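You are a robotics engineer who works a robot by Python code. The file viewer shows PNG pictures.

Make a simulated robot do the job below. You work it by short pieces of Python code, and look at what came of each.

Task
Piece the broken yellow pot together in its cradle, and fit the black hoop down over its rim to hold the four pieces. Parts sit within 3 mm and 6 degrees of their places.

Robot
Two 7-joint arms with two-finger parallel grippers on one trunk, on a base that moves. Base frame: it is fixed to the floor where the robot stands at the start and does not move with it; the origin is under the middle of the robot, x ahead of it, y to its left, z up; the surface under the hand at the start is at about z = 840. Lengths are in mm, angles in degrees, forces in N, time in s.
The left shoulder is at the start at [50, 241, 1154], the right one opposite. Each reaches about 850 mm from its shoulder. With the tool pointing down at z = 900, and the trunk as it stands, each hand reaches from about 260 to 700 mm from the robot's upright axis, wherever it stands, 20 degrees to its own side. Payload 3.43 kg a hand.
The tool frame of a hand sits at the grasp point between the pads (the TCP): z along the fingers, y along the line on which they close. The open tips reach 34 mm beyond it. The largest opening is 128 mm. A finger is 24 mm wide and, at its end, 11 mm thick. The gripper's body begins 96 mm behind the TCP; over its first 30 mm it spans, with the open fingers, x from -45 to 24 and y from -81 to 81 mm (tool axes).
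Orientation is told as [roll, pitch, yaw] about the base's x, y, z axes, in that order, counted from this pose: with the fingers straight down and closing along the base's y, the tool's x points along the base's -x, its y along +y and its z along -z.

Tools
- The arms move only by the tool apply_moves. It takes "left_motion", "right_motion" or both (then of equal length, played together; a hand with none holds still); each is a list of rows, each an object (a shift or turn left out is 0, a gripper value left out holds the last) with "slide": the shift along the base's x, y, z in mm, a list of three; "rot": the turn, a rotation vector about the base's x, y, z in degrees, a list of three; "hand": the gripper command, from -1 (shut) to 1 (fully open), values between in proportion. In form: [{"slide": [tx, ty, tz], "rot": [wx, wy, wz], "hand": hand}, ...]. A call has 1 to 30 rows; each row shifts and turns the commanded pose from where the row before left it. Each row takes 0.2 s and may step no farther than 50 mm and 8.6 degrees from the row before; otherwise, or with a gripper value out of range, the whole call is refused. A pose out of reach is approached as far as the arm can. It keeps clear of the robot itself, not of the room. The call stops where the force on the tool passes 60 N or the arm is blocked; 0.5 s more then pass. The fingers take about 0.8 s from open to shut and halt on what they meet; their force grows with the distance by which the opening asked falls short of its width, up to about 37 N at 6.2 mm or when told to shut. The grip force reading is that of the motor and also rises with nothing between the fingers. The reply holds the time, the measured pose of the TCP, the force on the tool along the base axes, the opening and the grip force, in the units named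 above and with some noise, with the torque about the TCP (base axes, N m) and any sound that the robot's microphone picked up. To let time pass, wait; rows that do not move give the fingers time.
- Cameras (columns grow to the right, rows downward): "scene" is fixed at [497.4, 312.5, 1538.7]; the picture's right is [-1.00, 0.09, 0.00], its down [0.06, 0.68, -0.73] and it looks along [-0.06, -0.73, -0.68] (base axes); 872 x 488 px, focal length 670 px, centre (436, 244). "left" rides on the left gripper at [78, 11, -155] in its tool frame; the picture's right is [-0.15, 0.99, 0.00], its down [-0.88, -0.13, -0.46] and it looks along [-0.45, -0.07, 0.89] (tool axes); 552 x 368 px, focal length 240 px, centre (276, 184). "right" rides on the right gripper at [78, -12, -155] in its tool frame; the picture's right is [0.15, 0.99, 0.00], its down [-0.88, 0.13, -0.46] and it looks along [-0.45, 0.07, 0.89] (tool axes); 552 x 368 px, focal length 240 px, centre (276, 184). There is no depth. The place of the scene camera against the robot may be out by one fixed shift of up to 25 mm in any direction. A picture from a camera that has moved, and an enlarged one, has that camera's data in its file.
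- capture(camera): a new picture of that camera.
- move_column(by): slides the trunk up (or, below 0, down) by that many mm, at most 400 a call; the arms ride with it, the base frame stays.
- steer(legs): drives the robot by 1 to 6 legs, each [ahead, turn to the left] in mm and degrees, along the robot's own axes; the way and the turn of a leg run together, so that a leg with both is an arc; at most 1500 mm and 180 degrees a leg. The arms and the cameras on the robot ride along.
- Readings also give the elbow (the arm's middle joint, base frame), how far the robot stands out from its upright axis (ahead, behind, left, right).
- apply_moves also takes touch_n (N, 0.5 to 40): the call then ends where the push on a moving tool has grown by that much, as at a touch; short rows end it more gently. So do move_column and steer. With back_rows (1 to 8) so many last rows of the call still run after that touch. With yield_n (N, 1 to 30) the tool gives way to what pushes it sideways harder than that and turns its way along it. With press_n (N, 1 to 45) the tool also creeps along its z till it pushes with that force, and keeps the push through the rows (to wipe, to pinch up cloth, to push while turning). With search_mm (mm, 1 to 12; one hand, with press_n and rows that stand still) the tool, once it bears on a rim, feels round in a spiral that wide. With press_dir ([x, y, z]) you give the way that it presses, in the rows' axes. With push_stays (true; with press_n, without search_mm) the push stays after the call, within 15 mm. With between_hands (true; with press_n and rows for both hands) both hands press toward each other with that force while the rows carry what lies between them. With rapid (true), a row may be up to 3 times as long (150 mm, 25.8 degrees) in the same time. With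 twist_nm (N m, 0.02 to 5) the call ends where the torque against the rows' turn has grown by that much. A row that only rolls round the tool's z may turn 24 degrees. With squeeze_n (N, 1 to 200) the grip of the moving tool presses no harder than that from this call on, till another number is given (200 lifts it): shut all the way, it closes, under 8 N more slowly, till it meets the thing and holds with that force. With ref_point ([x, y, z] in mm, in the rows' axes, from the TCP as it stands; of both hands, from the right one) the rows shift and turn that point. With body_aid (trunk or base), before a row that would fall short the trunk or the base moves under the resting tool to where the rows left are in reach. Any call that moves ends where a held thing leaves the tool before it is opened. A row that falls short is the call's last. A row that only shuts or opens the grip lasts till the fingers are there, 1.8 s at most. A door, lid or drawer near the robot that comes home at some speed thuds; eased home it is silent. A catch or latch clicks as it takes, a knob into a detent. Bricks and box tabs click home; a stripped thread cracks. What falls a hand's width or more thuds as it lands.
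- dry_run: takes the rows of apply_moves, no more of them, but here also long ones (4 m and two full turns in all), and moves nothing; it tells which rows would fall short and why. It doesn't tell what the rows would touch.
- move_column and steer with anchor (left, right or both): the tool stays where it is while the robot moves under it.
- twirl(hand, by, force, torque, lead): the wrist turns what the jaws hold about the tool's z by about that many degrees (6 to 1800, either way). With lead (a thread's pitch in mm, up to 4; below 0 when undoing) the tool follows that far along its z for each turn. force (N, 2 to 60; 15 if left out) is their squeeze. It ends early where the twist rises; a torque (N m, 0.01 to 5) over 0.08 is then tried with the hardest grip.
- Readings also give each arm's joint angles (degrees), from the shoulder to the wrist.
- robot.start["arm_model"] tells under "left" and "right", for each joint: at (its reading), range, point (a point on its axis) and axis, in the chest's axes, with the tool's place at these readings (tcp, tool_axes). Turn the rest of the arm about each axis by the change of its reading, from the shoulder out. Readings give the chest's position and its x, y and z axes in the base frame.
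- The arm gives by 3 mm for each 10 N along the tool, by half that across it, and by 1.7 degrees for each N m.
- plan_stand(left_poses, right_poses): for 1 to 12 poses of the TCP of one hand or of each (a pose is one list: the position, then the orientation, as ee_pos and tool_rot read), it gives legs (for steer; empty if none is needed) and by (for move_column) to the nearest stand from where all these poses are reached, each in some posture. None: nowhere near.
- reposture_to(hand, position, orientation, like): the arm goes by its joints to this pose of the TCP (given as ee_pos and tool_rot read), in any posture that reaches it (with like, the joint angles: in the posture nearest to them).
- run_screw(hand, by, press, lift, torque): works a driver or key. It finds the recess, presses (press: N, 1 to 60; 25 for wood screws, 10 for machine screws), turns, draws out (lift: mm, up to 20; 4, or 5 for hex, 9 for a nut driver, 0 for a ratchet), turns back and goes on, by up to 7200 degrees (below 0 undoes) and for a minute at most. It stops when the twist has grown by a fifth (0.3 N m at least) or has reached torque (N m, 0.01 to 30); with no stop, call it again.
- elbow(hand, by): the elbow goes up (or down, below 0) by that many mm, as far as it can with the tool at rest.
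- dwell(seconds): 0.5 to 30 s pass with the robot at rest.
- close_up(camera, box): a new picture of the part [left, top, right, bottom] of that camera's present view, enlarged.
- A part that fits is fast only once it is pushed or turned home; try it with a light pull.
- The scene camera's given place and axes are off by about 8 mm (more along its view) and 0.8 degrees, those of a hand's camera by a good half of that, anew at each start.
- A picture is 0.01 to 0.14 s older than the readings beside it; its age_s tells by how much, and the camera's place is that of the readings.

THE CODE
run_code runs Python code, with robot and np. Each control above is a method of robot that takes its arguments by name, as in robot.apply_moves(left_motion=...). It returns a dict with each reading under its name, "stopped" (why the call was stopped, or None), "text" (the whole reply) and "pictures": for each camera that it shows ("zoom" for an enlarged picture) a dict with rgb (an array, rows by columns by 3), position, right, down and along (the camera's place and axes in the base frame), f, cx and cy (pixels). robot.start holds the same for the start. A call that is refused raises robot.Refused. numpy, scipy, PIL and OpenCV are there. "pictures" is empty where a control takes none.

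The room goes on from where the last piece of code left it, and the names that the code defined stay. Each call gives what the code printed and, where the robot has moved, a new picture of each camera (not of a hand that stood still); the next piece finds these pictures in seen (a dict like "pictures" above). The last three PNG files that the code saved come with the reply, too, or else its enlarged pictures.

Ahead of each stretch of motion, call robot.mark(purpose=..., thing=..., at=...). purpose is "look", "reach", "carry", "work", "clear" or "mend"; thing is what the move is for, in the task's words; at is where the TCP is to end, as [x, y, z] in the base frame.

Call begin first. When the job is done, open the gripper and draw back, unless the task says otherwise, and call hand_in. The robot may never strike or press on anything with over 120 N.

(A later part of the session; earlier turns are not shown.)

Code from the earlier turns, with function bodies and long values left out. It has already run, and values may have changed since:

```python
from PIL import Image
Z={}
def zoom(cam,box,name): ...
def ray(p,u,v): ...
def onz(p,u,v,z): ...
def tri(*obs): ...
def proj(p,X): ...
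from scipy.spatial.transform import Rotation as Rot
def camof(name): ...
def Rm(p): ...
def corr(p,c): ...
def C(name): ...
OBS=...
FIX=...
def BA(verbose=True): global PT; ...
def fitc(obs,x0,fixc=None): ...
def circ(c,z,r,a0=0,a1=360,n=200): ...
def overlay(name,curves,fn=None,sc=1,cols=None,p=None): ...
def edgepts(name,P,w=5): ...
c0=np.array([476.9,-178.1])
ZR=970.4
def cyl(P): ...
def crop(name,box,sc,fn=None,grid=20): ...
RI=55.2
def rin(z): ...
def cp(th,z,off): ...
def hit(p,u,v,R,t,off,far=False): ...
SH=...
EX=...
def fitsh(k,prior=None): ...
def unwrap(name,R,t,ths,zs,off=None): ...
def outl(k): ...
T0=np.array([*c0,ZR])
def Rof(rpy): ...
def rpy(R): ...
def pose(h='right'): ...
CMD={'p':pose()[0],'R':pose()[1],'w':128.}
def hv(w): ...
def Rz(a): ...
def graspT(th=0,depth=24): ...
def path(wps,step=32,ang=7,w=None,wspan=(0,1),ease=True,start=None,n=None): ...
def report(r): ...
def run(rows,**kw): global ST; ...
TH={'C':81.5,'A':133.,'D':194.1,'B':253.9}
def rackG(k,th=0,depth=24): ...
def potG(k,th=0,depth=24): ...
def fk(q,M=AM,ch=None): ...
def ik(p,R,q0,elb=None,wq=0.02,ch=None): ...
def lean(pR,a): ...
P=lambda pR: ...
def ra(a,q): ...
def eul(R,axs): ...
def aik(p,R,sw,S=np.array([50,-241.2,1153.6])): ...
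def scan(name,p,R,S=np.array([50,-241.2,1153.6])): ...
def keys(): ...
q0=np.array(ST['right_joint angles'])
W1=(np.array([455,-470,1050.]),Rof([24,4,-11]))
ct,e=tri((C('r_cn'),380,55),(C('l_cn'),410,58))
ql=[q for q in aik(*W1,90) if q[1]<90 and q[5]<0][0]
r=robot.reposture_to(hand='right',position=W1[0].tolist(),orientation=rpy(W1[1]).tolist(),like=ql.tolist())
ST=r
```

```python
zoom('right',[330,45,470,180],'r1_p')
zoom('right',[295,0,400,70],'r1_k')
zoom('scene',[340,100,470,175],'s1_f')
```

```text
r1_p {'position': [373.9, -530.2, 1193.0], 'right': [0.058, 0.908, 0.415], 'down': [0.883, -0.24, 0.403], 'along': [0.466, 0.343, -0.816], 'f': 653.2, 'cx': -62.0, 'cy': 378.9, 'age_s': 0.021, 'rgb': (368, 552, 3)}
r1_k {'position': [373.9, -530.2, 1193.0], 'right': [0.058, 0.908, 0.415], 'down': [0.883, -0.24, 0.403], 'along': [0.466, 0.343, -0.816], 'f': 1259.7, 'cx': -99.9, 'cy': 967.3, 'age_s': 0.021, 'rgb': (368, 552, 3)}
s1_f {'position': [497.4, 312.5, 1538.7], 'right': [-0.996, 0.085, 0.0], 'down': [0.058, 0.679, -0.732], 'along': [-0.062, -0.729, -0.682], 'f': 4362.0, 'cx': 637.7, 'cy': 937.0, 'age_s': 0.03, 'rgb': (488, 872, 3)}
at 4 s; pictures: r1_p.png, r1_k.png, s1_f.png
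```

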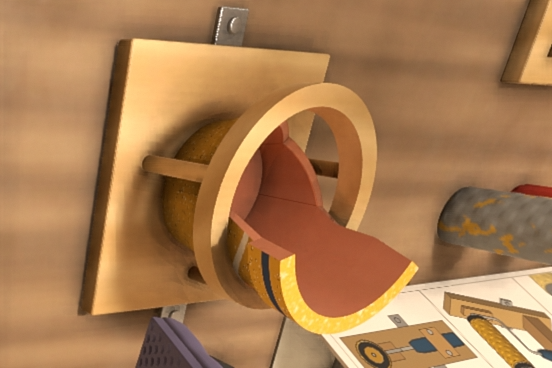

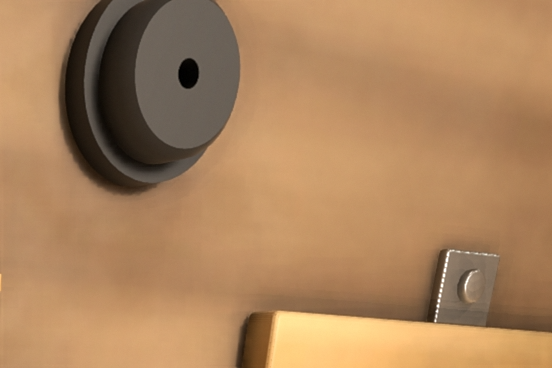

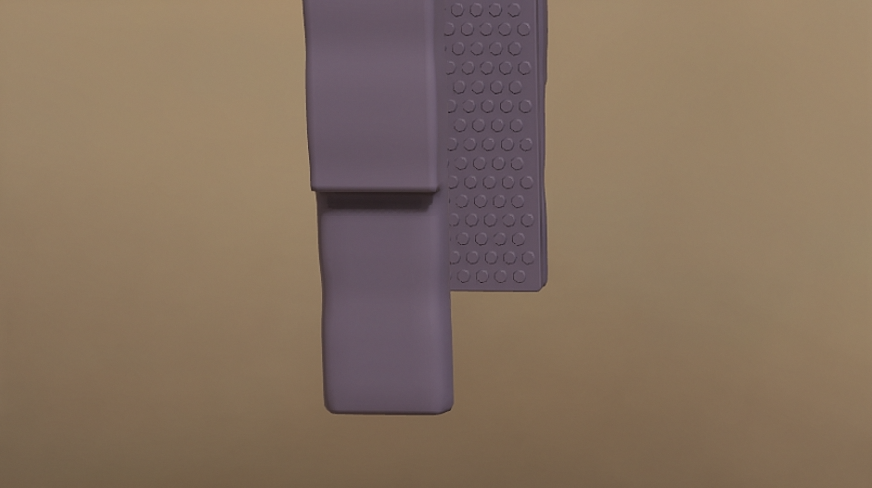

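```python
p1,R1=pose()
OBS['knob'].append(('r1_k',188.5,73));OBS['screw']+=[('r1_k',472,287)];OBS['pl_mm']=[('s_pot2',654,188),('r_b',407,80),('r1_k',274,312)]
OBS['pl_mp'].append(('r1_p',330,55));OBS['w_mo'].append(('r1_p',281,260));OBS['w_mi'].append(('r1_p',295,255));OBS['w_po'].append(('r1_p',418,266))
OBS['D_tr']=[('s_r2',745,93),('r_d',186,57),('r1_D',267,34)];OBS['D_tl']=[('s_r2',449,96),('l_rack',194,226),('r_d',141,365),('r1_D',265,335)]
OBS['C_tr']=[('s_r2',331,62),('r_e',142,176),('r1_C',302,95)];OBS['C_tl']=[('s_r2',119,55),('r_e',81,318),('r1_C',260,249)];OBS['C_br']=[('s_r2',366,163),('r_e',205,102),('r1_C',299,45)]
OBS['B_tl']=[('s_r1',554,82),('r1_A',308,178)];OBS['A_br']=[('s_r1',331,177),('r1_A',302,294)]
OBS['f5']=[('s1_f',387,413)];FIX['f5']=(p1+R1@[0,73.9,33],1.)
OBS['f6']=[('s1_f',542,291)];FIX['f6']=(p1+R1@[11.5,-63.9,34],1.)
BA()
EX['D']+=[('r1_D',267,34,1,10),('r1_D',235,58,1,0),('r1_D',265,335,0,10),('r1_D',238,314,0,0)]
EX['C']+=[('r1_C',302,95,1,10),('r1_C',272,97,1,0),('r1_C',260,249,0,10),('r1_C',239,229,0,0),('r1_C',299,45,3,10),('r1_C',273,53,3,0)]
EX['B']=[('r1_C',247,244,1,0),('r1_A',308,178,0,10),('r1_A',273,165,0,0)]
EX['A']=[('r1_A',302,294,3,10),('r1_A',271,296,3,0)]
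for k in 'DCBA': fitsh(k)
for k in 'CADB': outl(k)
```

```text
cost 18.922269253737113 {'scene': array([  1.45, -19.49,  -5.65,  -0.01,   0.96,  -0.29]), 'left': array([ 2.63, -2.25,  1.81,  0.24,  0.45,  0.14]), 'right': array([-1.85,  2.97, -2.16,  0.14, -0.2 ,  0.03])}
hole [ 477.56 -178.43  859.85] [('s_pot2', [0.1, 0.1]), ('l_pot', [-0.2, 0.5]), ('r_b', [0.1, -0.2])]
knob [ 325.94 -295.87  862.3 ] [('s_k', [0.1, -0.1]), ('l_a', [0.1, -0.3]), ('r_a', [-0.0, -0.2]), ('r1_k', [0.1, 0.2])]
gear [ 275.77 -392.79  852.35] [('s_k', [-0.0, -0.1]), ('l_a', [0.3, -0.4]), ('r_a', [-0.1, 0.1])]
pl_mm [ 383.35 -253.49  850.47] [('s_pot2', [0.1, -0.0]), ('r_b', [0.5, 2.6]), ('r1_k', [-0.4, -0.3])]
pl_mp [402.46 -84.29 851.51] [('s_pot', [-0.3, 0.1]), ('l_a', [-0.3, -0.0]), ('r1_p', [0.2, -0.4])]
pl_pp [ 571.84 -103.72  849.98] [('s_pot', [0.0, 0.0]), ('l_pot', [-0.0, 0.0])]
screw [ 380.85 -167.62  844.14] [('s_pot2', [-0.1, -0.0]), ('l_a', [0.2, 0.1]), ('r1_k', [-0.0, -0.1])]
w_mo [ 488.29 -243.01  967.88] [('s_pot2', [-0.0, -0.0]), ('l_pot', [-0.3, -0.1]), ('r_b', [0.4, -0.1]), ('r1_p', [-0.1, 0.3])]
w_po [ 513.86 -124.28  967.67] [('s_pot2', [0.0, -0.0]), ('l_pot', [-0.0, -0.3]), ('r1_p', [0.1, 0.3])]
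w_pi [ 508.94 -132.18  967.82] [('s_pot2', [-0.0, -0.0]), ('l_pot', [0.1, -0.1])]
w_mi [ 486.92 -233.26  967.99] [('s_pot2', [-0.0, 0.1]), ('l_pot', [0.1, 0.1]), ('r_b', [-0.3, 0.0]), ('r1_p', [0.1, -0.2])]
D_tr [ 369.99 -414.97  924.43] [('s_r2', [0.3, 0.1]), ('r_d', [-0.2, 0.1]), ('r1_D', [0.1, 0.1])]
D_tl [ 444.17 -420.57  923.76] [('s_r2', [-0.1, -0.0]), ('l_rack', [0.4, 0.5]), ('r_d', [-0.2, -0.4]), ('r1_D', [0.3, 0.0])]
D_dot [ 399.54 -398.76  901.06] [('s_r2', [0.0, 0.0]), ('l_rack', [-0.0, 0.0])]
tab [ 199.68 -498.38  838.1 ] [('scene0', [0.1, -0.1]), ('left0', [-1.3, -1.2]), ('right0', [0.5, 1.2])]
f1 [ 271.92 -411.26 1124.99] [('s_f1', [-0.0, 0.1])]
f2 [ 271.63 -272.97 1124.36] [('s_f1', [-0.0, -0.0])]
f3 [ 300.5  -117.19 1193.27] [('s_f1', [0.1, 0.0])]
f4 [ 299.2   22.3 1192.3] [('s_f2', [0.0, -0.1])]
C_tr [ 473.32 -421.74  935.85] [('s_r2', [-0.1, -0.0]), ('r_e', [0.1, 0.1]), ('r1_C', [-0.1, -0.2])]
C_tl [ 525.69 -436.81  928.6 ] [('s_r2', [0.1, 0.0]), ('r_e', [-0.0, -0.1]), ('r1_C', [0.1, 0.2])]
C_br [ 465.78 -410.99  911.3 ] [('s_r2', [-0.1, -0.0]), ('r_e', [-0.0, -0.0]), ('r1_C', [0.1, -0.1])]
B_tl [ 576.89 -427.43  931.19] [('s_r1', [0.0, 0.0]), ('r1_A', [-0.0, 0.0])]
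A_br [ 634.12 -422.59  907.81] [('s_r1', [0.1, 0.1]), ('r1_A', [-0.0, 0.1])]
f5 [ 471.09 -390.16 1050.19] [('s1_f', [-0.0, -0.1])]
f6 [ 431.36 -510.36  994.14] [('s1_f', [-0.1, -0.0])]
D t [ 403.64 -462.23  894.56] mid [ 407.55 -412.23  927.86] axis [-0.03 -0.55  0.83] tilt 33.6 nrm [0.06 0.83 0.55] th [-34.8  34.8 -33.2  23.7] [ -8.1  -14.12] cost 7.2
C t [ 482.54 -472.14  895.45] mid [ 499.78 -428.37  933.02] axis [-0.08 -0.63  0.77] tilt 39.5 nrm [0.29 0.73 0.62] th [-24.9  24.9 -17.7  34.8] [ -8.37 -14.4 ] cost 4.0
B t [ 558.84 -475.87  891.84] mid [ 550.07 -428.33  927.72] axis [-0.1  -0.61  0.79] tilt 38.3 nrm [-0.15  0.79  0.6 ] th [-24.4  24.4 -36.5  23.3] [ -8.31 -14.34] cost 4.8
A t [ 643.24 -485.73  892.16] mid [ 661.92 -441.47  928.44] axis [-0.1  -0.6   0.79] tilt 37.8 nrm [0.31 0.74 0.6 ] th [-27.4  27.4 -17.3  29.3] [ -8.48 -14.51] cost 3.2
C L [[-25.0, -0.1], [-17.7, -25.1], [-17.3, -25.7], [-15.2, -48.9], [-5.2, -65.0], [9.4, -71.6], [23.0, -77.3]]
C R [[24.9, 0.1], [34.8, -25.0], [35.0, -25.7], [36.9, -50.5], [45.2, -77.4]]
A L [[-27.4, -0.2], [-17.4, -25.3], [-17.1, -26.4], [-16.6, -50.7], [-5.8, -77.2]]
A R [[27.4, 0.2], [29.2, -24.8], [29.5, -25.9], [41.0, -48.4], [39.6, -67.1]]
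D L [[-34.7, 0.0], [-33.3, -25.2], [-31.5, -26.4], [-20.8, -49.8], [-19.6, -72.1]]
D R [[34.6, -0.0], [23.8, -25.7], [22.8, -26.4], [21.2, -50.8], [14.3, -72.2]]
B L [[-24.6, -0.5], [-36.5, -25.0], [-37.2, -26.2], [-39.4, -50.9], [-45.8, -74.2]]
B R [[24.4, -0.2], [23.3, -25.0], [22.5, -25.6], [11.8, -49.4], [12.5, -63.4], [-14.2, -72.1]]
at 4 s; pictures: none, as the robot has not moved
```

```python
RK={'back rear DC':tri((C('s_re'),259,203),(C('r1_D'),205,315)),'back rear end':tri((C('s_re'),545,204),(C('r1_D'),201,19)),'block front end':tri((C('s_re'),551,305),(C('r1_D'),331,26)),'lip front DC':tri((C('s_re'),257,381),(C('r1_D'),355,299)),'lip front end':tri((C('s_re'),552,382),(C('r1_D'),368,31)),'back rear BA':tri((C('s_r1'),442,223),(C('r1_A'),213,188)),'lip front BA':tri((C('s_r1'),415,424),(C('r1_A'),377,128))}
for n,(X,e) in RK.items(): print(n,X,e)
ex=RK['back rear BA'][0]-RK['back rear end'][0];ex/=np.linalg.norm(ex)
ey=RK['block front end'][0]-RK['back rear end'][0];ey-=ex*(ey@ex);ey/=np.linalg.norm(ey);ez=np.cross(ex,ey);print(ex,ey,ez)
for k in 'CABD':
    g,Rg=rackG(k);print(k,g,rpy(Rg),'gen',-Rg[:,2],'tip above back top',(g+Rg[:,2]*34-RK['back rear DC'][0])@ez)
zoom('right',[160,125,240,185],'r1_f1')
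zoom('right',[330,150,410,205],'r1_f2')
p1,R1=pose()
print(proj(C('r1_f1'),[p1+R1@[12,-63.9,34],p1+R1@[-12,-63.9,34]]),proj(C('r1_f2'),[p1+R1@[12,63.9,34],p1+R1@[-12,63.9,34]]))
```

```text
back rear DC [ 446.54 -421.98  877.72] [0.2, 0.2]
back rear end [ 364.32 -414.89  878.  ] [0.1, 0.1]
block front end [ 368.01 -373.7   877.89] [0.2, 0.2]
lip front DC [ 451.57 -362.06  866.12] [0.1, 0.1]
lip front end [ 369.67 -354.94  866.37] [0.1, 0.1]
back rear BA [ 610.93 -436.42  877.56] [0.1, 0.1]
lip front BA [ 616.09 -376.16  865.75] [0.1, 0.1]
[ 1.   -0.09 -0.  ] [ 0.09  1.   -0.  ] [0. 0. 1.]
C [ 499.29 -433.86  941.26] [ 29.37   7.06 -15.83] gen [-0.03 -0.5   0.86] tip above back top 34.24941511912686
A [ 661.21 -446.68  936.84] [ 27.74   6.39 -18.03] gen [-0.05 -0.47  0.88] tip above back top 29.625910527769285
B [ 548.94 -433.56  936.07] [27.61 -9.65  3.2 ] gen [-0.12 -0.47  0.87] tip above back top 28.86628583521931
D [ 407.31 -416.83  936.64] [23.99  0.57 -4.09] gen [-0.02 -0.41  0.91] tip above back top 27.822714148484366
r1_f1 {'position': [373.9, -530.2, 1193.0], 'right': [0.058, 0.908, 0.415], 'down': [0.883, -0.24, 0.403], 'along': [0.466, 0.343, -0.816], 'f': 1469.6, 'cx': 742.1, 'cy': 361.9, 'age_s': 0.021, 'rgb': (368, 552, 3)}
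r1_f2 {'position': [373.9, -530.2, 1193.0], 'right': [0.058, 0.908, 0.415], 'down': [0.883, -0.24, 0.403], 'along': [0.466, 0.343, -0.816], 'f': 1603.2, 'cx': -352.9, 'cy': 227.5, 'age_s': 0.021, 'rgb': (368, 552, 3)}
[[307.56  90.91]
 [305.57 253.7 ]] [[174.53  72.72]
 [122.72 236.75]]
at 4 s; pictures: r1_f1.png, r1_f2.png
```

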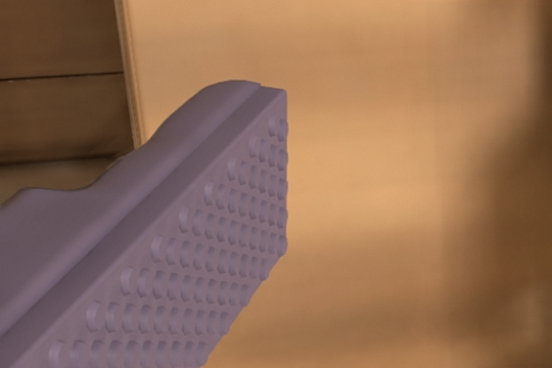

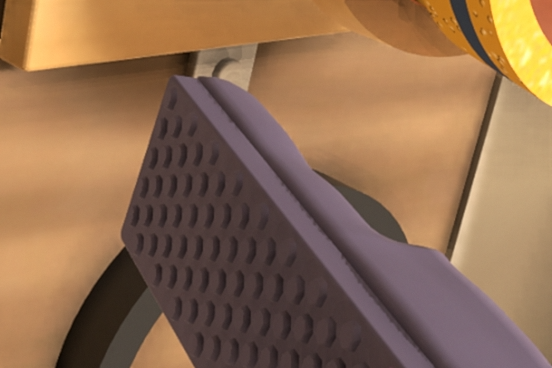

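```python
for n,a,u,v,sx,sy in [('t1','r1_f1',286,90,1,-1),('t2','r1_f1',286,253,-1,-1),('t3','r1_f2',173,75,1,1),('t4','r1_f2',121,238,-1,1)]:
    OBS[n]=[(a,u,v)];FIX[n]=(p1+R1@[11.9*sx,65.1*sy,34],0.4)
FIX['f6']=(p1+R1@[11.5,-65.1,34],1.);FIX['f1']=([272.1,-412.1,1124.3],1.5);FIX['f3']=([299,-117.6,1193.1],1.5)
OBS['pl_mm']=[('s_pot2',654,188),('r1_k',274,312)]
BA()
def fitpot():
    global c0,ZR,T0
    o=[]
    for r in (RI+10,RI):
        x,f=fitc([(a,edgepts(a,circ(c0,PT['w_mo'][2],r,-78,54,40))) for a in POTIM],[*c0,ZR,r]);print(x,np.std(f));o.append(x)
    o=np.mean(o,0);c0=o[:2];ZR=o[2];T0=o[:3].copy()
    print('floor',fitc([('s_p4',[(455,70),(646,215),(300,133)]),('l_p2',[(280,173),(206,100),(357,112)])],[477,-178,863,38])[0])
    print('ring in',fitc([('s_p3',[(455,238),(743,480)]),('s_p4',[(435,290),(743,50)]),('l_p2',[(260,62),(140,165),(381,170)])],[477,-178,925,60])[0])
    for n in ['w_mo','w_mi','w_po','w_pi']: print(n,cyl(PT[n]))
POTIM=['s_pot2','l_p2','s_p3','r1_p'];c0=PT['hole'][:2];fitpot()
```

```text
cost 12.777014285656708 {'scene': array([  1.16, -20.17,  -6.94,  -0.08,   0.97,  -0.2 ]), 'left': array([ 3.42, -1.91,  1.58,  0.21,  0.47,  0.22]), 'right': array([-0.14,  2.55, -2.33,  0.02, -0.28,  0.04])}
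hole [ 478.08 -177.48  860.31] [('s_pot2', [0.1, 0.1]), ('l_pot', [-0.2, 0.4]), ('r_b', [-0.0, -0.1])]
knob [ 326.35 -294.69  862.65] [('s_k', [0.0, -0.1]), ('l_a', [0.2, -0.3]), ('r_a', [0.0, -0.1]), ('r1_k', [0.0, 0.1])]
gear [ 276.05 -391.62  852.49] [('s_k', [-0.0, -0.1]), ('l_a', [0.3, -0.5]), ('r_a', [-0.1, 0.1])]
pl_mm [ 384.09 -252.18  851.15] [('s_pot2', [-0.1, 0.0]), ('r1_k', [0.0, -0.1])]
pl_mp [403.16 -83.33 851.77] [('s_pot', [-0.4, 0.1]), ('l_a', [-0.3, -0.1]), ('r1_p', [0.2, -0.5])]
pl_pp [ 572.56 -102.92  850.48] [('s_pot', [0.0, 0.0]), ('l_pot', [-0.0, 0.1])]
screw [ 381.47 -166.6   844.46] [('s_pot2', [-0.2, -0.0]), ('l_a', [0.2, 0.1]), ('r1_k', [-0.0, -0.2])]
w_mo [ 488.58 -242.04  968.47] [('s_pot2', [0.1, 0.1]), ('l_pot', [-0.2, -0.1]), ('r_b', [0.2, 0.1]), ('r1_p', [-0.1, 0.3])]
w_po [ 514.37 -123.51  968.23] [('s_pot2', [0.0, 0.0]), ('l_pot', [-0.0, -0.3]), ('r1_p', [0.1, 0.4])]
w_pi [ 509.45 -131.39  968.39] [('s_pot2', [-0.0, -0.0]), ('l_pot', [0.0, -0.0])]
w_mi [ 487.23 -232.31  968.57] [('s_pot2', [0.1, 0.1]), ('l_pot', [0.1, 0.1]), ('r_b', [-0.4, 0.2]), ('r1_p', [0.1, -0.2])]
D_tr [ 370.16 -413.76  924.88] [('s_r2', [0.3, 0.1]), ('r_d', [-0.1, 0.2]), ('r1_D', [-0.0, 0.1])]
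D_tl [ 444.36 -419.44  924.28] [('s_r2', [-0.0, -0.0]), ('l_rack', [0.4, 0.6]), ('r_d', [-0.2, -0.3]), ('r1_D', [0.2, -0.0])]
D_dot [ 399.8  -397.67  901.46] [('s_r2', [0.0, 0.0]), ('l_rack', [-0.1, 0.1])]
tab [ 199.88 -497.17  838.05] [('scene0', [-0.0, -0.1]), ('left0', [-1.4, -1.3]), ('right0', [0.6, 1.2])]
f1 [ 271.42 -411.92 1124.35] [('s_f1', [-0.1, -0.0])]
f2 [ 271.45 -272.77 1124.19] [('s_f1', [-0.1, -0.0])]
f3 [ 300.07 -117.72 1192.69] [('s_f1', [0.1, -0.0])]
f4 [ 299.1    22.57 1192.16] [('s_f2', [0.0, -0.1])]
C_tr [ 473.5  -420.64  936.42] [('s_r2', [-0.0, -0.0]), ('r_e', [0.1, 0.1]), ('r1_C', [-0.1, -0.2])]
C_tl [ 525.89 -435.77  929.24] [('s_r2', [0.1, 0.0]), ('r_e', [-0.0, -0.1]), ('r1_C', [0.0, 0.2])]
C_br [ 466.01 -409.9   911.84] [('s_r2', [-0.1, -0.0]), ('r_e', [-0.0, 0.0]), ('r1_C', [0.0, -0.1])]
B_tl [ 577.11 -426.43  931.92] [('s_r1', [0.0, 0.0]), ('r1_A', [-0.0, 0.0])]
A_br [ 634.4  -421.69  908.58] [('s_r1', [0.0, 0.0]), ('r1_A', [-0.0, 0.1])]
f5 [ 471.16 -390.12 1050.13] [('s1_f', [-0.0, -0.1])]
f6 [ 431.23 -511.21  993.31] [('s1_f', [-0.1, -0.1])]
t1 [ 431.22 -511.61  993.68] [('r1_f1', [0.1, 0.0])]
t2 [ 454.67 -516.12  991.99] [('r1_f1', [0.1, -0.0])]
t3 [ 457.84 -395.55 1047.01] [('r1_f2', [-0.0, -0.0])]
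t4 [ 481.19 -400.14 1045.25] [('r1_f2', [-0.0, -0.0])]
[ 477.99 -177.78  968.2    65.8 ] 0.3229561712776069
[ 478.05 -177.77  968.23   55.56] 0.30970161195823914
floor [ 478.06 -177.32  860.88   37.48]
ring in [ 478.   -177.67  920.79   54.29]
w_mo [ 65.13 -80.67   0.25]
w_mi [ 55.31 -80.42   0.35]
w_po [65.31 56.18  0.01]
w_pi [56.03 55.88  0.18]
at 4 s; pictures: none, as the robot has not moved
```

```python
RI=55.55;K=0.1684;HC=25.2;AL=np.arctan(K)
for k in 'DCBA': fitsh(k)
print('back front top edge',onz(C('s_re'),259,251,878.3))
TG={'C':5,'A':4,'D':-3,'B':-4};DEP=30
g,Rg=rackG('C',TG['C'],DEP);print(g,rpy(Rg))
robot.mark(purpose='reach',thing='first piece of the yellow pot',at=g.round().tolist())
r=run(path([(g-Rg[:,2]*55,Rg)],w=38,wspan=(0,.8),step=25))
```

```text
D t [ 403.76 -461.48  894.98] mid [ 407.71 -411.16  928.42] axis [-0.03 -0.55  0.83] tilt 33.5 nrm [0.07 0.83 0.55] th [-34.6  34.6 -33.1  23.5] [ -8.21 -14.23] cost 7.6
C t [ 482.56 -471.55  896.14] mid [ 499.93 -427.36  933.72] axis [-0.08 -0.63  0.77] tilt 39.2 nrm [0.29 0.73 0.62] th [-24.8  24.8 -17.7  34.5] [ -8.47 -14.52] cost 4.8
B t [ 559.08 -475.13  892.36] mid [ 550.27 -427.4   928.56] axis [-0.1  -0.61  0.78] tilt 38.4 nrm [-0.15  0.79  0.6 ] th [-24.3  24.3 -36.3  23.2] [ -8.48 -14.53] cost 6.4
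A t [ 644.04 -485.24  893.27] mid [ 661.88 -440.26  929.68] axis [-0.11 -0.6   0.79] tilt 37.5 nrm [0.29 0.74 0.6 ] th [-26.9  26.9 -17.2  28.8] [ -8.61 -14.68] cost 3.3
back front top edge [ 448.48 -400.9   878.3 ]
[ 494.52 -428.56  937.28] [ 29.51   3.86 -11.97]
t 5.4 stop None p [492.3, -454.3, 984.5] rot [29.5, 3.9, -11.8] F [-0.4, -0.2, -0.9] T [0.02, 0.0, -0.01] w 37.7 g 0.1 q [106.4, 66.6, -108.2, 61.1, 126.9, -91.1, 6.7] elb [187.2, -517.8, 1185.1]
["right joints allow a turn about the tool's z of: [170.0, -180.0]"]
meas-cmd [ 0.25  1.43 -0.54] [-0.    0.04  0.18]
at 5 s; pictures: scene, right
```

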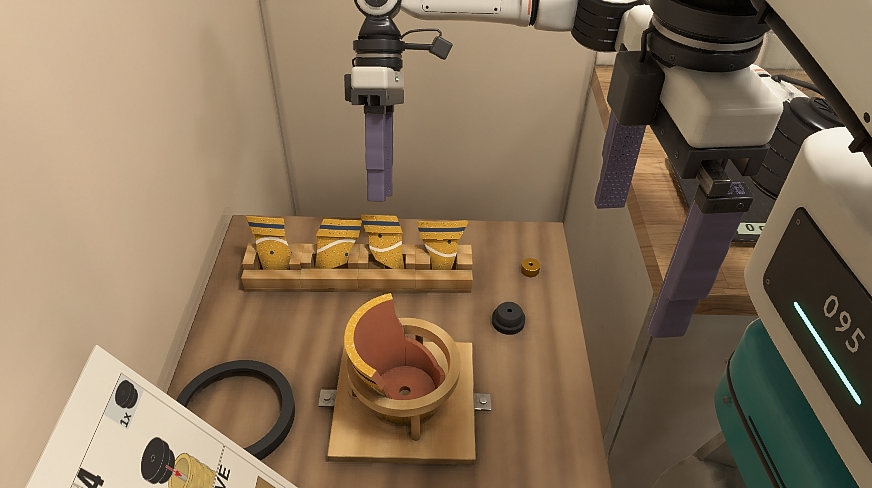

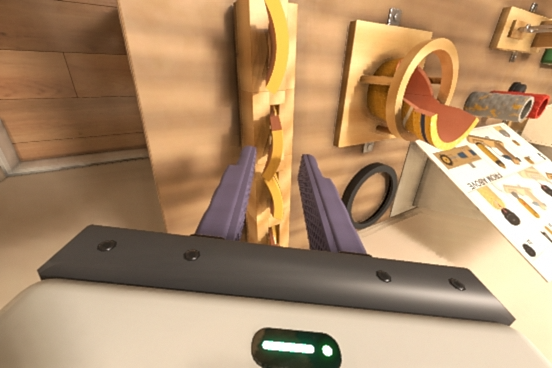

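```python
Z['r2']=seen['right'];Z['s2']=seen['scene']
zoom('right',[230,105,330,195],'r2_C')
zoom('right',[335,155,425,230],'r2_h')
zoom('right',[335,5,485,160],'r2_p')
# outline in (theta,z), from the pictures
POLY={'C':dict(L=[(-24.8,0),(-17.5,-25.2),(-15.1,-49),(-5.1,-65)],R=[(24.8,0),(34.6,-25.2),(36.7,-50.5),(46,-80)]),
'A':dict(L=[(-26.6,0),(-16.8,-25.2),(-14.7,-50.5),(-5.4,-80)],R=[(26.6,0),(28.2,-25.2),(40.5,-49.8),(41.8,-73)]),
'D':dict(L=[(-34.6,0),(-33.0,-25.2),(-20.7,-49.8),(-19.4,-73)],R=[(34.6,0),(23.4,-25.2),(21.1,-50.8),(10.5,-85)]),
'B':dict(L=[(-24.5,0),(-35.7,-25.2),(-38,-50.8),(-48.6,-85)],R=[(24.5,0),(22.8,-25.2),(14.4,-47),(11,-63.5)])}
def seg(a,b,off,n=12):
    s=np.linspace(0,1,n);return cp(a[0]+(b[0]-a[0])*s,a[1]+(b[1]-a[1])*s,off)
def wire(k,R,t):
    L,Rr=POLY[k]['L'],POLY[k]['R'];c=[]
    for off in (0,10): c.append(seg(L[0],Rr[0],off))
    c.append(seg(L[1],Rr[1],10))
    for E in (L,Rr):
        c+=[seg(E[0],E[1],0),seg(E[0],E[1],10),np.array([cp(*E[0],0),cp(*E[0],10)]),np.array([cp(*E[1],0),cp(*E[1],10)]),np.array([cp(*E[3],0),cp(*E[3],6)])]
        for i in (1,2): c+=[seg(E[i],E[i+1],0),seg(E[i],E[i+1],6)]
    c+=[seg(L[3],Rr[3],0),seg(L[3],Rr[3],6)]
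    return [x@R.T+t for x in c]
a=overlay('r2_C',wire('C',SH['C']['R'],SH['C']['t']),sc=2)
Image.fromarray(a).save('o1.png');Image.fromarray(Z['r2_C']['rgb']).save('r2_C.png')
Image.fromarray(np.hstack([Z['r2_h']['rgb'],Z['r2_p']['rgb']])).save('o2.png')
```

```text
r2_C {'position': [408.3, -524.8, 1119.8], 'right': [0.067, 0.866, 0.496], 'down': [0.868, -0.296, 0.399], 'along': [0.492, 0.404, -0.771], 'f': 979.8, 'cx': 259.6, 'cy': 323.0, 'age_s': 0.034, 'rgb': (368, 552, 3)}
r2_h {'position': [408.3, -524.8, 1119.8], 'right': [0.067, 0.866, 0.496], 'down': [0.868, -0.296, 0.399], 'along': [0.492, 0.404, -0.771], 'f': 1175.7, 'cx': -234.3, 'cy': 142.3, 'age_s': 0.034, 'rgb': (368, 552, 3)}
r2_p {'position': [408.3, -524.8, 1119.8], 'right': [0.067, 0.866, 0.496], 'down': [0.868, -0.296, 0.399], 'along': [0.492, 0.404, -0.771], 'f': 568.9, 'cx': -42.1, 'cy': 425.0, 'age_s': 0.034, 'rgb': (368, 552, 3)}
at 5 s; pictures: o1.png, r2_C.png, o2.png
```

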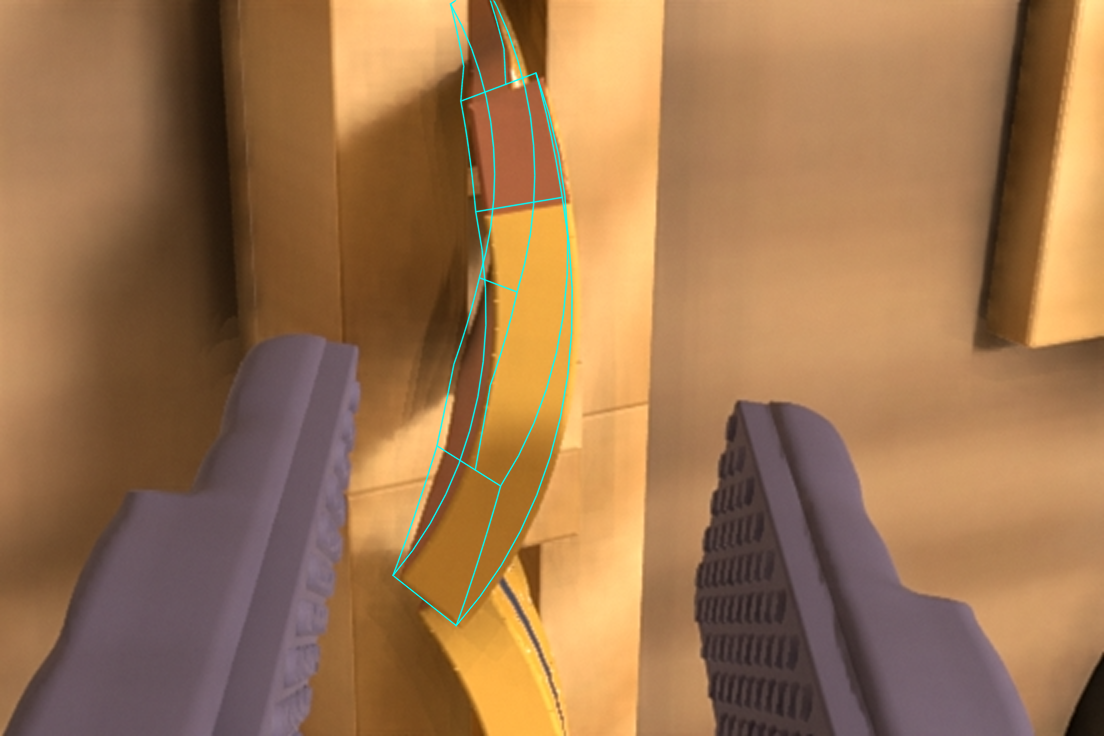

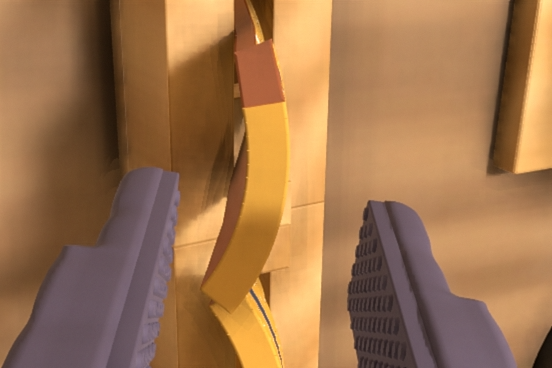

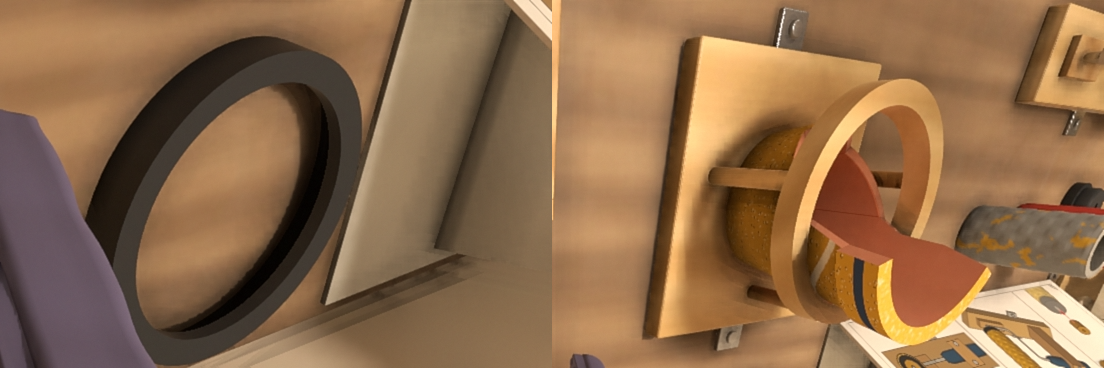

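```python
for i in range(4):
    r=robot.capture(camera='right');p=r['pictures']['right'];print(r.get('t'),r.get('right_ee_pos'),r.get('right_tool_rot'),p['position'],np.round(p['along'],4).tolist(),p['age_s'])
print(r['text']);print(CMD['p'])
```

```text
None None None [ 408.3 -524.8 1119.8] [0.4923, 0.404, -0.771] 0.034
None None None [ 408.3 -524.8 1119.8] [0.4923, 0.404, -0.771] 0.034
None None None [ 408.3 -524.8 1119.8] [0.4923, 0.404, -0.771] 0.034
None None None [ 408.3 -524.8 1119.8] [0.4923, 0.404, -0.771] 0.034
taken
[ 492.05 -455.73  985.04]
at 5 s; pictures: none, as the robot has not moved
```

```python
g,Rg=rackG('C',TG['C'],DEP);g=g+Rg[:,1]*0.3
r=run(path([(g,Rg)],step=22,w=26,wspan=(0.3,1)))
r=run([{'hand':-1}],squeeze_n=25);CMD['w']=0
```

```text
t 6.7 stop None p [495.8, -429.2, 936.3] rot [29.5, 4.1, -11.8] F [0.0, 0.3, 0.2] T [0.01, 0.03, 0.0] w 25.3 g 0.1 q [100.4, 67.1, -108.0, 67.1, 126.9, -83.0, 8.3] elb [187.4, -519.3, 1170.1]
["right joints allow a turn about the tool's z of: [170.0, -180.0]"]
meas-cmd [ 1.22 -0.89 -1.13] [0.04 0.24 0.18]
t 8.3 stop None p [495.6, -429.6, 936.4] rot [29.3, 3.7, -11.8] F [1.1, 0.0, 0.3] T [0.01, -0.02, -0.05] w 10.9 g 24.8 q [100.4, 67.5, -107.9, 67.6, 126.7, -82.6, 8.3] elb [185.0, -520.9, 1170.5]
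["right joints allow a turn about the tool's z of: [170.0, -180.0]"]
meas-cmd [ 1.02 -1.29 -1.03] [-0.24 -0.11  0.19]
at 8 s; pictures: scene, right
```

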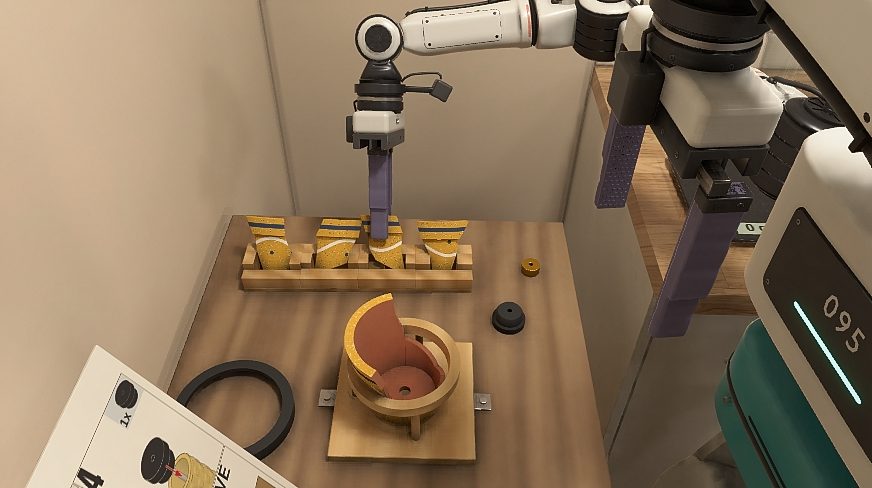

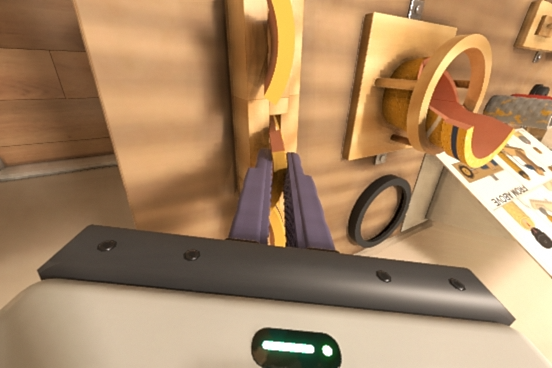

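```python
Z['r3']=seen['right'];Z['s3']=seen['scene']
zoom('scene',[320,195,450,275],'s3_C')
zoom('right',[235,105,325,185],'r3_C')
zoom('right',[335,165,425,255],'r3_h')
W=wire('C',SH['C']['R'],SH['C']['t'])
overlay('s3_C',W,'o1.png');overlay('r3_C',W,'o2.png',sc=2);Image.fromarray(Z['r3_h']['rgb']).save('o3.png')
```

```text
s3_C {'position': [497.4, 312.5, 1538.7], 'right': [-0.996, 0.085, 0.0], 'down': [0.058, 0.679, -0.732], 'along': [-0.062, -0.729, -0.682], 'f': 4089.3, 'cx': 747.1, 'cy': 298.9, 'age_s': 0.017, 'rgb': (488, 872, 3)}
r3_C {'position': [408.7, -498.2, 1070.4], 'right': [0.064, 0.867, 0.495], 'down': [0.867, -0.294, 0.403], 'along': [0.494, 0.403, -0.77], 'f': 1102.2, 'cx': 257.6, 'cy': 363.4, 'age_s': 0.041, 'rgb': (368, 552, 3)}
r3_h {'position': [408.7, -498.2, 1070.4], 'right': [0.064, 0.867, 0.495], 'down': [0.867, -0.294, 0.403], 'along': [0.494, 0.403, -0.77], 'f': 979.8, 'cx': -149.2, 'cy': 77.7, 'age_s': 0.041, 'rgb': (368, 552, 3)}
at 8 s; pictures: o1.png, o2.png, o3.png
```

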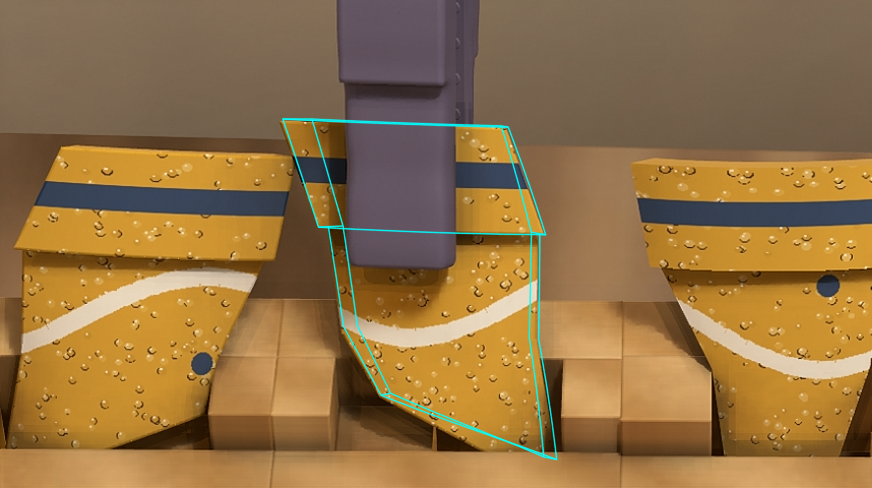

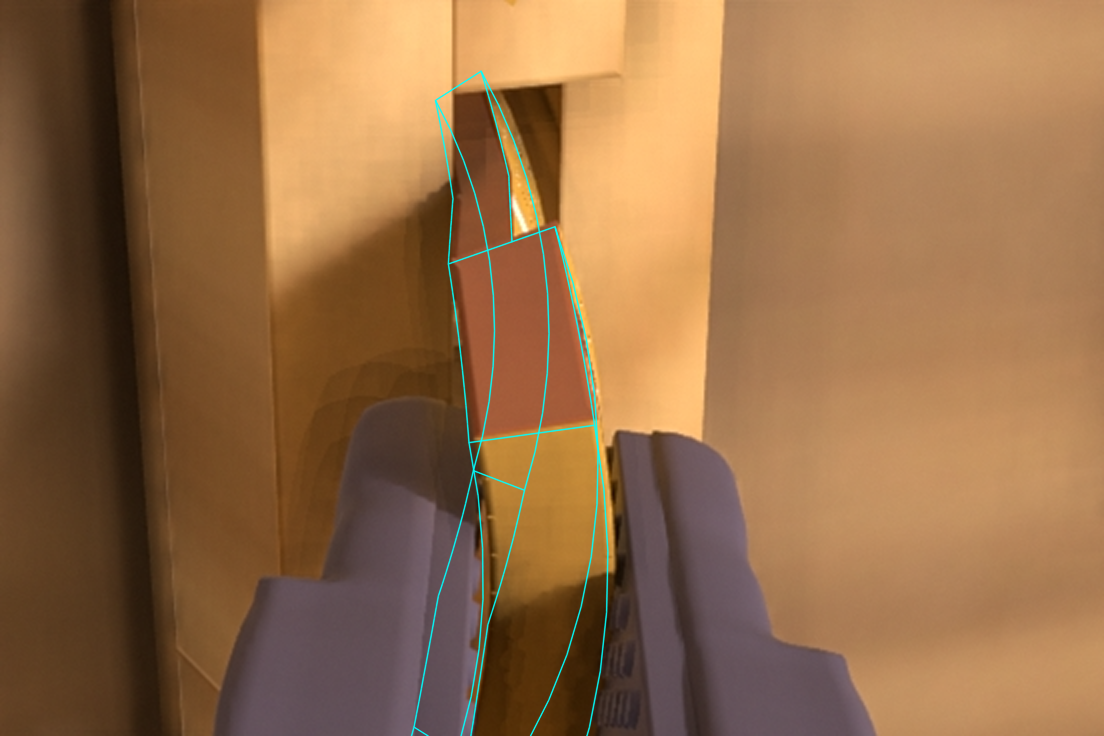

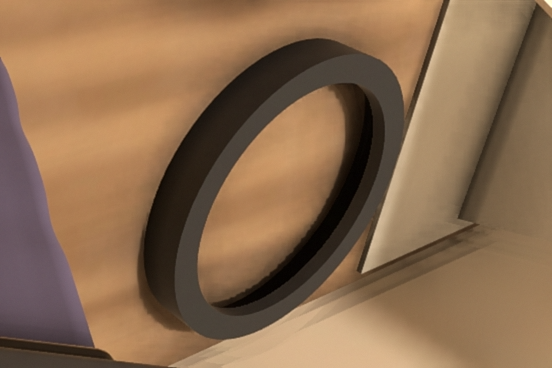

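```python
POLY['C']['R'][3]=(48.5,-87);POLY['A']['L'][3]=(-3,-87)
pt=np.array([495.4,-429.1,936.6]);Rt=Rof([29.4,3.9,-11.85])
HOLD={'R':Rt.T@SH['C']['R'],'t':Rt.T@(SH['C']['t']-pt)}
def toolfor(k,dz=0,dt=0,dr=0,dth=0):
    a=np.radians(TH[k]+TG[k]);Rs=Rz(TH[k]+dth);ts=T0+[0,0,dz]+dt*np.array([-np.sin(a),np.cos(a),0])+dr*np.array([np.cos(a),np.sin(a),0])
    R=Rs@HOLD['R'].T;return ts-R@HOLD['t'],R
SL=np.array([-0.088*np.sin(np.radians(25)),-0.996*np.sin(np.radians(25)),np.cos(np.radians(25))])
def slerp(Ra,Rb,s): return Rot.from_rotvec(Rot.from_matrix(Rb@Ra.T).as_rotvec()*s).as_matrix()@Ra
def lowest(rows,k,verbose=False):
    p,R=CMD['p'].copy(),CMD['R'].copy();o=[]
    for row in rows:
        p=p+row['slide'];R=Rot.from_rotvec(np.radians(row['rot'])).as_matrix()@R
        W=np.vstack(wire(k,R@HOLD['R'],R@HOLD['t']+p));lo=W[W[:,2].argmin()];o.append(np.r_[p,lo,cyl(lo)[:2]])
    return np.array(o)
hp,hR=toolfor('C',35,2,0);print(hp,rpy(hR),toolfor('C'))
p0,Rg=CMD['p'],CMD['R']
rows=path([(p0+SL*25,Rg),(p0+SL*55,Rg)],step=14,n=5,ease=False)
rows[0]['slide']=(SL*5).tolist();rows[1]['slide']=(SL*8).tolist();rows[2]['slide']=(SL*11).tolist();rows[3]['slide']=(SL*14).tolist();rows[4]['slide']=(SL*17).tolist()
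rows2=path([(np.array([488,-440,1040.]),slerp(Rg,hR,.15)),(np.array([480,-310,1085.]),slerp(Rg,hR,.55)),(hp+[-3,-12,62],hR),(hp,hR)],start=(p0+SL*55,Rg),step=34)
print(len(rows+rows2));print(lowest(rows+rows2,'C'))
print(robot.dry_run(right_motion=rows+rows2)['text'])
```

```text
[ 480.7  -117.92 1006.9 ] [-9.68  0.11 -3.43] (array([ 482.69, -118.04,  971.9 ]), array([[-1.  ,  0.06, -0.01],
       [ 0.06,  0.98, -0.17],
       [ 0.  , -0.17, -0.99]]))
20
[[ 494.39 -430.41  941.96  467.2  -389.97  854.7   212.47  -92.92]
 [ 494.1  -433.78  949.21  466.9  -393.33  861.95  215.85  -92.95]
 [ 493.69 -438.41  959.18  466.49 -397.96  871.92  220.49  -93.  ]
 [ 493.17 -444.3   971.87  465.97 -403.86  884.61  226.4   -93.05]
 [ 492.53 -451.46  987.28  465.34 -411.01  900.02  233.58  -93.11]
 [ 491.49 -450.69 1000.71  464.   -412.32  912.61  234.96  -93.42]
 [ 489.36 -445.42 1026.95  461.28 -411.56  937.21  234.38  -94.1 ]
 [ 486.91 -433.23 1047.87  458.11 -405.64  956.23  228.73  -94.99]
 [ 484.55 -407.53 1063.43  455.09 -386.49  970.27  209.97  -96.27]
 [ 482.39 -372.38 1075.71  452.39 -357.99  981.46  182.03  -98.09]
 [ 480.73 -334.64 1083.27  450.29 -326.97  988.39  151.75 -100.53]
 [ 479.8  -300.41 1084.96  449.03 -299.2   989.88  124.84 -103.43]
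 [ 479.14 -262.88 1084.19  448.17 -267.46  989.27   94.53 -108.41]
 [ 478.58 -222.41 1082.38  447.48 -232.76  987.96   62.9  -119.05]
 [ 478.13 -183.85 1079.46  446.99 -199.94  985.86   38.13 -144.47]
 [ 477.83 -152.08 1075.37  446.72 -173.85  982.92   31.54  172.85]
 [ 477.7  -131.98 1070.03  446.71 -159.35  979.04   36.33  149.52]
 [ 478.45 -122.7  1051.08  447.49 -151.1   960.4    40.54  138.86]
 [ 479.95 -118.48 1021.39  448.98 -146.88  930.7    42.4   133.22]
 [ 480.7  -117.92 1006.9   449.74 -146.32  916.21   42.3   131.96]]
every row is in reach
at 8 s; pictures: scene
```

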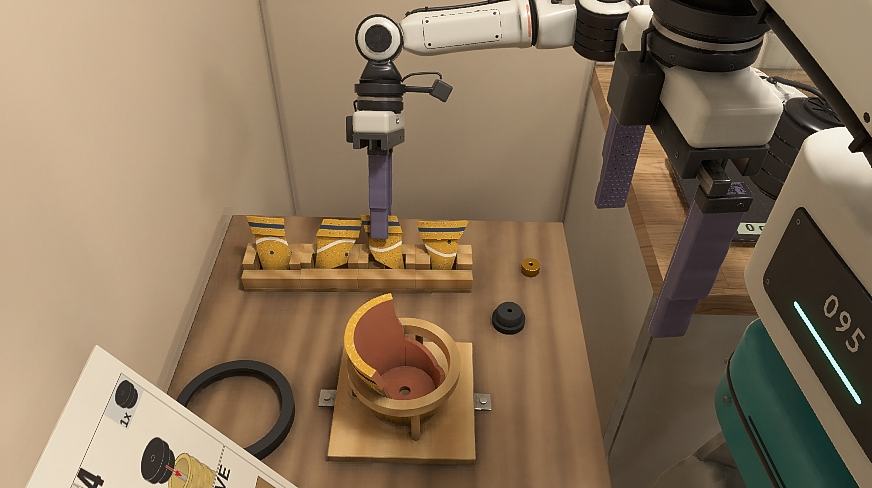

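```python
robot.mark(purpose='carry',thing='first piece of the yellow pot',at=toolfor('C')[0].round().tolist())
r=run(rows+rows2)
```

```text
t 12.7 stop None p [480.0, -119.3, 1006.1] rot [-9.5, 0.1, -3.3] F [0.1, -0.5, -1.5] T [0.04, 0.0, 0.01] w 10.7 g 21.4 q [115.4, 20.6, -109.7, 87.5, 110.4, -90.2, 64.6] elb [322.0, -333.3, 1272.2]
["right joints allow a turn about the tool's z of: [120.0, -240.0]"]
meas-cmd [-0.7  -1.38 -0.8 ] [ 0.18 -0.02  0.13]
at 13 s; pictures: scene, right
```

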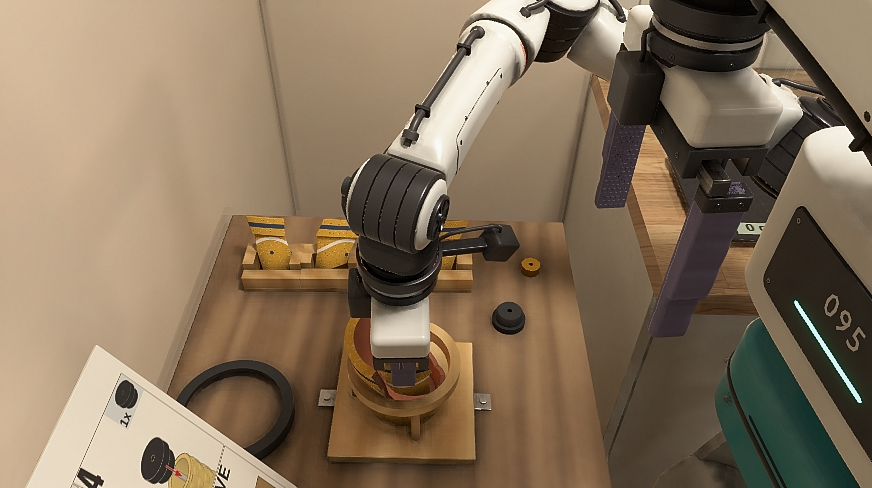

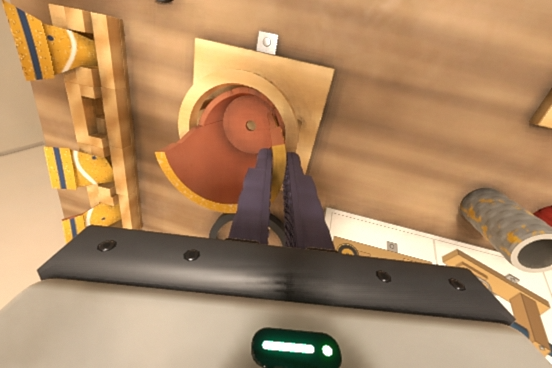

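```python
Z['r4']=seen['right'];Z['s4']=seen['scene']
zoom('scene',[335,345,470,425],'s4_C')
zoom('right',[205,75,325,165],'r4_C')
zoom('right',[150,25,340,215],'r4_p')
zoom('left',[186,165,278,240],'l4_C')
def held(k,p=None,R=None):
    if p is None: p,R=pose()
    return wire(k,R@HOLD['R'],R@HOLD['t']+p)
def potw(): return [circ(c0,ZR,RI+10,-80.5,56.1),circ(c0,ZR,RI,-80.5,56.1),circ(c0,ZR-47.4,54.3),circ(c0,ZR-107.3,37.5)]
W=held('C');cols=[(0,255,255)]*len(W)+[(0,255,0)]*4
overlay('s4_C',W+potw(),'o1.png',cols=cols);overlay('r4_C',W+potw(),'o2.png',sc=2,cols=cols);overlay('l4_C',W+potw(),'o3.png',sc=2,cols=cols)
```

```text
s4_C {'position': [497.4, 312.5, 1538.7], 'right': [-0.996, 0.085, 0.0], 'down': [0.058, 0.679, -0.732], 'along': [-0.062, -0.729, -0.682], 'f': 4089.3, 'cx': 640.4, 'cy': -616.1, 'age_s': 0.027, 'rgb': (488, 872, 3)}
r4_C {'position': [402.6, -100.3, 1161.5], 'right': [-0.09, 0.983, -0.162], 'down': [0.891, 0.152, 0.428], 'along': [0.445, -0.106, -0.889], 'f': 979.8, 'cx': 321.0, 'cy': 445.7, 'age_s': 0.018, 'rgb': (368, 552, 3)}
r4_p {'position': [402.6, -100.3, 1161.5], 'right': [-0.09, 0.983, -0.162], 'down': [0.891, 0.152, 0.428], 'along': [0.445, -0.106, -0.889], 'f': 464.1, 'cx': 336.0, 'cy': 308.0, 'age_s': 0.018, 'rgb': (368, 552, 3)}
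l4_C {'position': [223.8, -42.2, 1383.0], 'right': [0.145, 0.989, -0.001], 'down': [0.881, -0.129, 0.456], 'along': [0.451, -0.067, -0.89], 'f': 1175.7, 'cx': 491.9, 'cy': 93.2, 'age_s': 0.044, 'rgb': (368, 552, 3)}
at 13 s; pictures: o1.png, o2.png, o3.png
```

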